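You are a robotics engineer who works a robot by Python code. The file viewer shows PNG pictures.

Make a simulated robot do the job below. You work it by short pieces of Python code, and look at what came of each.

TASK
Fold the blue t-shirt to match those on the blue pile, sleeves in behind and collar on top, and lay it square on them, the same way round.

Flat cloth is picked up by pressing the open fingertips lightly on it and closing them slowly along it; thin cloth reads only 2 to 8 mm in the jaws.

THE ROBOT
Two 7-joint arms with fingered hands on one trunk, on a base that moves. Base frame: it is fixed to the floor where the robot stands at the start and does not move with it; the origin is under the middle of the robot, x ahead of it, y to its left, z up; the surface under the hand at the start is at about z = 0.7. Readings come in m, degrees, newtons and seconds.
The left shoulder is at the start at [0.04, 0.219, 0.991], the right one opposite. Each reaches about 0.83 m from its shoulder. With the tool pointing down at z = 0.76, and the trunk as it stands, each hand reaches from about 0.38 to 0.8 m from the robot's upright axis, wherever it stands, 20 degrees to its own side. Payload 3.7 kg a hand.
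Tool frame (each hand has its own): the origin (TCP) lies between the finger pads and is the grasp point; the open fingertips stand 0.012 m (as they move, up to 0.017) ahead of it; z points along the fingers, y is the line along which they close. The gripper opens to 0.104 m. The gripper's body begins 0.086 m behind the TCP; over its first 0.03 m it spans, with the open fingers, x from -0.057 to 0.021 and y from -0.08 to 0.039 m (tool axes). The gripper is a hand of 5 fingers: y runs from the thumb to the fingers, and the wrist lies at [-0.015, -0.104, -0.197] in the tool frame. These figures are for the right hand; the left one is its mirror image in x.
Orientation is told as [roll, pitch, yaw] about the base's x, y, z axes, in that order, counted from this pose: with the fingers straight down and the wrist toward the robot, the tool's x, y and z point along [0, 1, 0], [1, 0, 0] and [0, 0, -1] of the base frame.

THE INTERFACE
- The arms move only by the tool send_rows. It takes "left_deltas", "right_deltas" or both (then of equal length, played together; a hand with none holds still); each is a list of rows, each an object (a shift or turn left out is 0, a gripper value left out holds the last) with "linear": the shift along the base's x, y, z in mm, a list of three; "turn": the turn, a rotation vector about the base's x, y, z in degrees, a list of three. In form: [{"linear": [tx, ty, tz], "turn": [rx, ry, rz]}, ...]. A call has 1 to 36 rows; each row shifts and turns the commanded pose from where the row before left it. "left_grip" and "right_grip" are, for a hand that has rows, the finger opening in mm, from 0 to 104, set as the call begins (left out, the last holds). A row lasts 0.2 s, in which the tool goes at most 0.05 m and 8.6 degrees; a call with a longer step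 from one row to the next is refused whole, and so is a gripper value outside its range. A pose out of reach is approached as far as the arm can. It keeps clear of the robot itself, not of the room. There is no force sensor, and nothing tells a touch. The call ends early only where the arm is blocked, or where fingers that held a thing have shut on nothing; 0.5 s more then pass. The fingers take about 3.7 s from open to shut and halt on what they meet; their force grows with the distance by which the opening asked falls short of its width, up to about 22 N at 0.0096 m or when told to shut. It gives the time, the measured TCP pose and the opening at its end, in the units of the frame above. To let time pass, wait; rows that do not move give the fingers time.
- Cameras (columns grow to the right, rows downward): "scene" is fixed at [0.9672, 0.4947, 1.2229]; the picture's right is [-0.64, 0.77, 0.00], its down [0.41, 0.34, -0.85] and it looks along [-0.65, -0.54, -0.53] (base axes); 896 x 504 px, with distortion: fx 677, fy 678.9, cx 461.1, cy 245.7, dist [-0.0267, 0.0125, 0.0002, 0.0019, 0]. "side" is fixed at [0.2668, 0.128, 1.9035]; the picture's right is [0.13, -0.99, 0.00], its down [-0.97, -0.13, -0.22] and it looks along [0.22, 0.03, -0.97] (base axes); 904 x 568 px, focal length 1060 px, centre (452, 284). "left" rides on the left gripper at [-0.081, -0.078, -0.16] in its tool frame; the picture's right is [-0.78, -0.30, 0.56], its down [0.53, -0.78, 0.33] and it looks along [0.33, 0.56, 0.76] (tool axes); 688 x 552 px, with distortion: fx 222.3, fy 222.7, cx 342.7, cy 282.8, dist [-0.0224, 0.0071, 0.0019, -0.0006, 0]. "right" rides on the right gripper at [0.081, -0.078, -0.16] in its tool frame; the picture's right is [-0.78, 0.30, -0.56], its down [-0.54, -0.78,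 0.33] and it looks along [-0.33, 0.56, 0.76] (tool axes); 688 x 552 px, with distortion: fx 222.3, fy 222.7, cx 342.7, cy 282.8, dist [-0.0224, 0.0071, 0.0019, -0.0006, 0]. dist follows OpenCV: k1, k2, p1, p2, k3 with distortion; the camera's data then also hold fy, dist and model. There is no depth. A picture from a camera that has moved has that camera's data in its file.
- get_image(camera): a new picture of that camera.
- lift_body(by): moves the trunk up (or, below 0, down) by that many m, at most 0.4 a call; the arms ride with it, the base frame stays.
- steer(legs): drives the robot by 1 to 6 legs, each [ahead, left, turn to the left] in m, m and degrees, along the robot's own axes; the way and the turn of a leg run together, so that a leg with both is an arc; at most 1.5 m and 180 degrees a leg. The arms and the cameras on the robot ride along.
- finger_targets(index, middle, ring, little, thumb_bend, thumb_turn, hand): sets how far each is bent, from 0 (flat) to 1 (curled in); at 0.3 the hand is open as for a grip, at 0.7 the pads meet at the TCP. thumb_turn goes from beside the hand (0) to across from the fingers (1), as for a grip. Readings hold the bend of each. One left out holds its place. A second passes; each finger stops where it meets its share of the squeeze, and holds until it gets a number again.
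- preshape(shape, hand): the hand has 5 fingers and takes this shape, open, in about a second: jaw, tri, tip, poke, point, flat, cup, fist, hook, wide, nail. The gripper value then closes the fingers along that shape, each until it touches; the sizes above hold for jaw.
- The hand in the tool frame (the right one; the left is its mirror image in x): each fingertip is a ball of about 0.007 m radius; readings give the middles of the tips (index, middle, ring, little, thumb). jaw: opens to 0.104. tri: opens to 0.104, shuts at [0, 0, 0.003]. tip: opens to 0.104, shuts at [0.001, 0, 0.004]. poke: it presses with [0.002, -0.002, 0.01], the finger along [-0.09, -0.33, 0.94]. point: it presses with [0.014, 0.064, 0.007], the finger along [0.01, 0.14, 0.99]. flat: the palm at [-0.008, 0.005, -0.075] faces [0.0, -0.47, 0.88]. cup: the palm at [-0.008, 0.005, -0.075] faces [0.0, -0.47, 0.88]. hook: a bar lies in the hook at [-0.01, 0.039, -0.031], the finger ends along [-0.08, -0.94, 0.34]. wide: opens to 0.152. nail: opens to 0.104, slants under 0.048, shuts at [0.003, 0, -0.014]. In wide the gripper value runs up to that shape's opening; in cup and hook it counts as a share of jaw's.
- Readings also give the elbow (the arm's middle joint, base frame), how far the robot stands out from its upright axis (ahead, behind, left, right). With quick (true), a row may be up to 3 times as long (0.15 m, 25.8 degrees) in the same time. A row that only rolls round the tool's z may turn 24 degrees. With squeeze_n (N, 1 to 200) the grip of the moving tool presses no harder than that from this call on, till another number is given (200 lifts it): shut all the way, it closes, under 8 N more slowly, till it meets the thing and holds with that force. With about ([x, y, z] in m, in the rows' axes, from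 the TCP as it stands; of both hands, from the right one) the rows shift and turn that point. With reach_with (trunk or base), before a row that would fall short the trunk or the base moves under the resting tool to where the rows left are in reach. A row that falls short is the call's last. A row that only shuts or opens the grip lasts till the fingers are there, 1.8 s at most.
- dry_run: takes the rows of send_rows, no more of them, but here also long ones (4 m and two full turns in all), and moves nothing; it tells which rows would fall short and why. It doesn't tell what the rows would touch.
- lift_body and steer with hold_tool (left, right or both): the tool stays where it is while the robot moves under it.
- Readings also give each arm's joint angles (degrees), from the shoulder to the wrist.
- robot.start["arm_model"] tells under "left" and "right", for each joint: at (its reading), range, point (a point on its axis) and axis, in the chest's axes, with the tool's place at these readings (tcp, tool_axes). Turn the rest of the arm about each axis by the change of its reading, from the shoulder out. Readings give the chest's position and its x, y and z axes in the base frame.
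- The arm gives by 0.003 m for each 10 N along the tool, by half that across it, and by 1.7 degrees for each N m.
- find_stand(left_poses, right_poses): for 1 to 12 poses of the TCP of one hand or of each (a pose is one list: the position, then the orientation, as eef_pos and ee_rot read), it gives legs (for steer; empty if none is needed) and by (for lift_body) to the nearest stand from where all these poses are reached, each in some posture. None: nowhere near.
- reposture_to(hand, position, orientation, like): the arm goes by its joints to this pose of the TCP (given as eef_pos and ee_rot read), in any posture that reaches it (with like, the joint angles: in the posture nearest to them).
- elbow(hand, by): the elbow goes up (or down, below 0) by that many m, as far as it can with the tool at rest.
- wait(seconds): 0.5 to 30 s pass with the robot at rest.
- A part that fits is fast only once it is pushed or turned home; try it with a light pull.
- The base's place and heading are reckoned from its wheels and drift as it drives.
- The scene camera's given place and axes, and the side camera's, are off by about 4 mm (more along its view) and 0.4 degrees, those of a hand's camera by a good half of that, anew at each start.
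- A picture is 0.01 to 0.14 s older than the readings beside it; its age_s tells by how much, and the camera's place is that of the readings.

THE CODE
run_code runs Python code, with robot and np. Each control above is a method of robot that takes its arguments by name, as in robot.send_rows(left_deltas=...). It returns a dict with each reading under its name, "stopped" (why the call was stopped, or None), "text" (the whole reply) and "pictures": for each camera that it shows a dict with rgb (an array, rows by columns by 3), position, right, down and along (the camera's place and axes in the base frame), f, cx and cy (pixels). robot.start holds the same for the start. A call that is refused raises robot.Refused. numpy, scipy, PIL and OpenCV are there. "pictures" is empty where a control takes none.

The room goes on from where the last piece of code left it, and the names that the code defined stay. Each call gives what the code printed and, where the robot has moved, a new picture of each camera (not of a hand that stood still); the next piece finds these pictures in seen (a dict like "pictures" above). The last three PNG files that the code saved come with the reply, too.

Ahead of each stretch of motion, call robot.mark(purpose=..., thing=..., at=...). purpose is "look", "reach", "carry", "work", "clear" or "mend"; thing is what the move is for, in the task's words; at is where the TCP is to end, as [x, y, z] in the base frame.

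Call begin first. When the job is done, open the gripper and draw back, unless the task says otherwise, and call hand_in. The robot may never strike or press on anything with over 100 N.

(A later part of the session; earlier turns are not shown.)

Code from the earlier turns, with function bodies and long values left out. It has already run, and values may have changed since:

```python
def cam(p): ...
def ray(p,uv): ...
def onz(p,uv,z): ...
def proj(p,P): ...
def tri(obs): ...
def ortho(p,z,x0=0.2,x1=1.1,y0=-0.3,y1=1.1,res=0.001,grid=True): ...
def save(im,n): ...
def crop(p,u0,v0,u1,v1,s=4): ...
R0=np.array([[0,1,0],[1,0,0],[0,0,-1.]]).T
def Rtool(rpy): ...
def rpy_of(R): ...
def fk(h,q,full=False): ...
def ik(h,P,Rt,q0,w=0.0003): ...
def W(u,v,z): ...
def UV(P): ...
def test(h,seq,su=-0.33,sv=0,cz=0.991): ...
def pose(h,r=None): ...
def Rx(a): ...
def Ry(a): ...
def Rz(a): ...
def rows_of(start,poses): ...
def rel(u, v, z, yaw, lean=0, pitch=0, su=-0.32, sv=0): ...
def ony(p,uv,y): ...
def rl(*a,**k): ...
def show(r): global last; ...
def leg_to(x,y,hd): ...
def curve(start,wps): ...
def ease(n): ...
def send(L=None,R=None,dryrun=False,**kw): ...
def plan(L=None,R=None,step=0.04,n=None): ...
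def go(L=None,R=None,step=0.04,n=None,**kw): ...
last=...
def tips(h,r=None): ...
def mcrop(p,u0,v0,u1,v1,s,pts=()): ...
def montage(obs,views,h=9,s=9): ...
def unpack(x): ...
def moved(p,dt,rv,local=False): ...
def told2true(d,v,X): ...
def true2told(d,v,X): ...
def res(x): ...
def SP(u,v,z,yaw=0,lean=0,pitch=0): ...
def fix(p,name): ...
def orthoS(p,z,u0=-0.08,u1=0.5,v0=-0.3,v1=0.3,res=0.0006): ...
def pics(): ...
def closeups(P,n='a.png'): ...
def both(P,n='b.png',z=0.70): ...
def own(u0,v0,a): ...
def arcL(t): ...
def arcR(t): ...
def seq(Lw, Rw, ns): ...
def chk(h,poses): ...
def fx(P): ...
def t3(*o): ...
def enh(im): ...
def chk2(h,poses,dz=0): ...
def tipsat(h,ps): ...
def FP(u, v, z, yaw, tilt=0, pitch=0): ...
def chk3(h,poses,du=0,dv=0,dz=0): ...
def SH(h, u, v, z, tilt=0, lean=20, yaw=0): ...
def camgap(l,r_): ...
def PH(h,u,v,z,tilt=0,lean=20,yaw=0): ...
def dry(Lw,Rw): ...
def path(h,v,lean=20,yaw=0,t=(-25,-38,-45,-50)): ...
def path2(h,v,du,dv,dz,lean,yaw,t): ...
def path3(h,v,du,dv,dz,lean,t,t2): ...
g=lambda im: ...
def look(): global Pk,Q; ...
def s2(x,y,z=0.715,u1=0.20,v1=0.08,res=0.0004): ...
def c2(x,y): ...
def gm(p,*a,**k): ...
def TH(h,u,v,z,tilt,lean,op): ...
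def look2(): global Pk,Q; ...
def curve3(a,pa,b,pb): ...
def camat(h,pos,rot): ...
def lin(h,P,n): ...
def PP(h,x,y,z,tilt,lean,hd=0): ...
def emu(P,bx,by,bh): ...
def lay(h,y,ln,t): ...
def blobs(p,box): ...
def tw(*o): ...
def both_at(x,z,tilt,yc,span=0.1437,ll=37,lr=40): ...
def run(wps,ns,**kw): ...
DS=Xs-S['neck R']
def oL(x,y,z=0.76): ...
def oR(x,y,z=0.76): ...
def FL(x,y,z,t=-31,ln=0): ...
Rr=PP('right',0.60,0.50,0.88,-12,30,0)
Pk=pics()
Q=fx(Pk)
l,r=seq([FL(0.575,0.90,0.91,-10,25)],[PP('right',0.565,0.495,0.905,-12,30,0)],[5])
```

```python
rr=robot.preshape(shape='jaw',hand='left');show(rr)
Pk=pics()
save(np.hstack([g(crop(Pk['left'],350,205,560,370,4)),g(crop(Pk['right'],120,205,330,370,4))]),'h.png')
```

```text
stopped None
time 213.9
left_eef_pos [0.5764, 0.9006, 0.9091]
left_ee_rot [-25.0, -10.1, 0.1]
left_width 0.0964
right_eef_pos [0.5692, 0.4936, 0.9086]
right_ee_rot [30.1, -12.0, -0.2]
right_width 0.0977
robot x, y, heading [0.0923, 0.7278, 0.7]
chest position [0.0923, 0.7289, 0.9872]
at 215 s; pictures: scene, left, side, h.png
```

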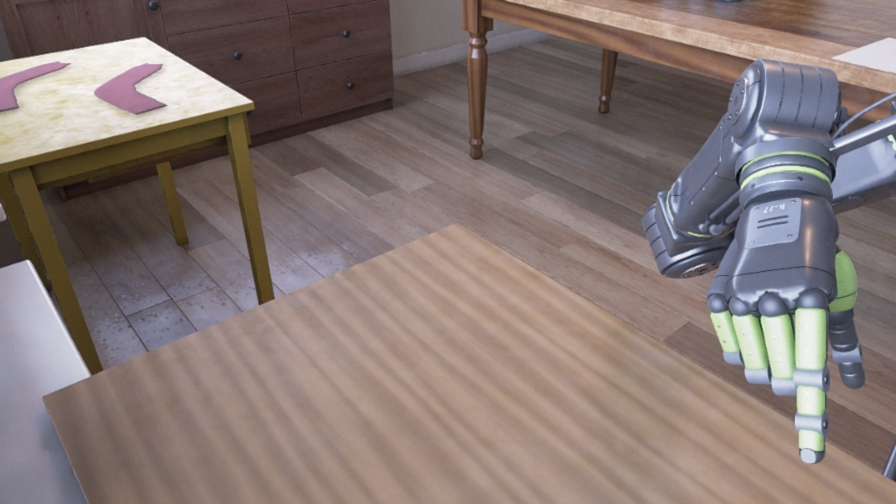

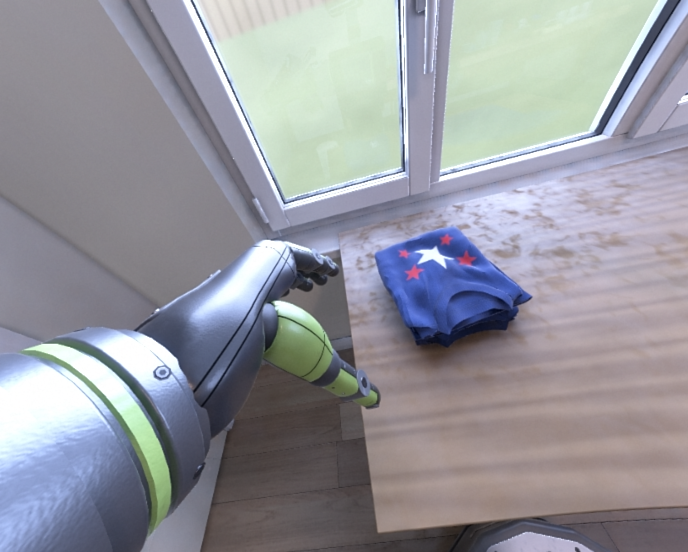

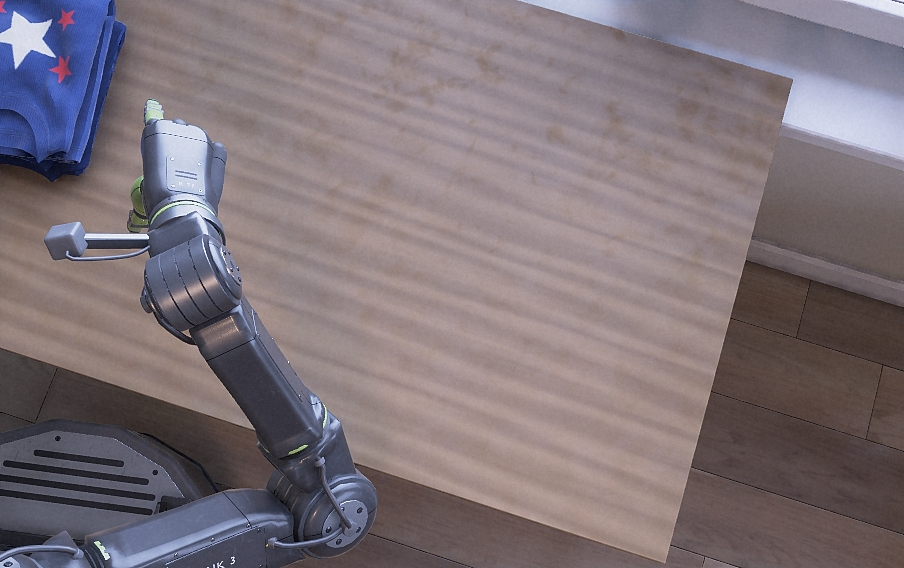

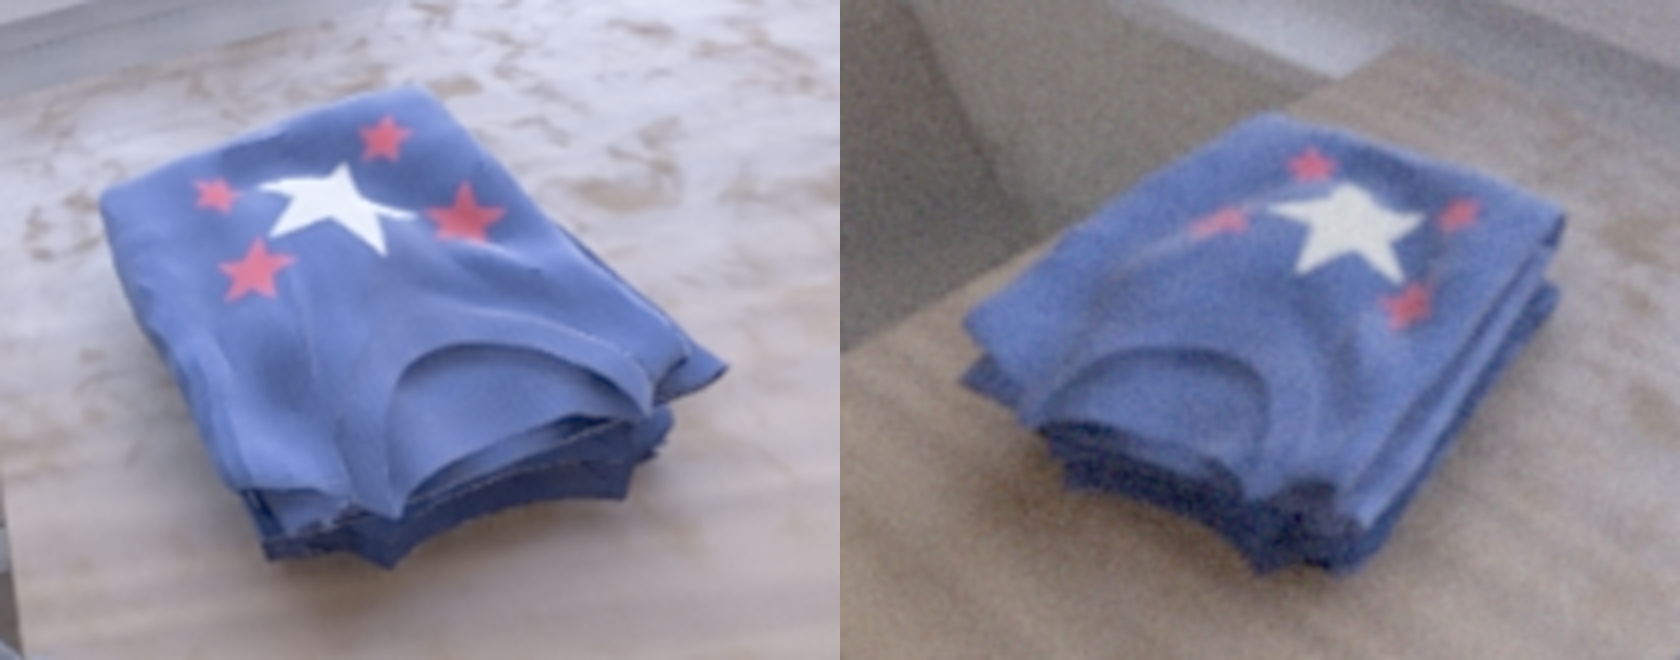

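Request:
hand_in()

```text
Handed in.
```

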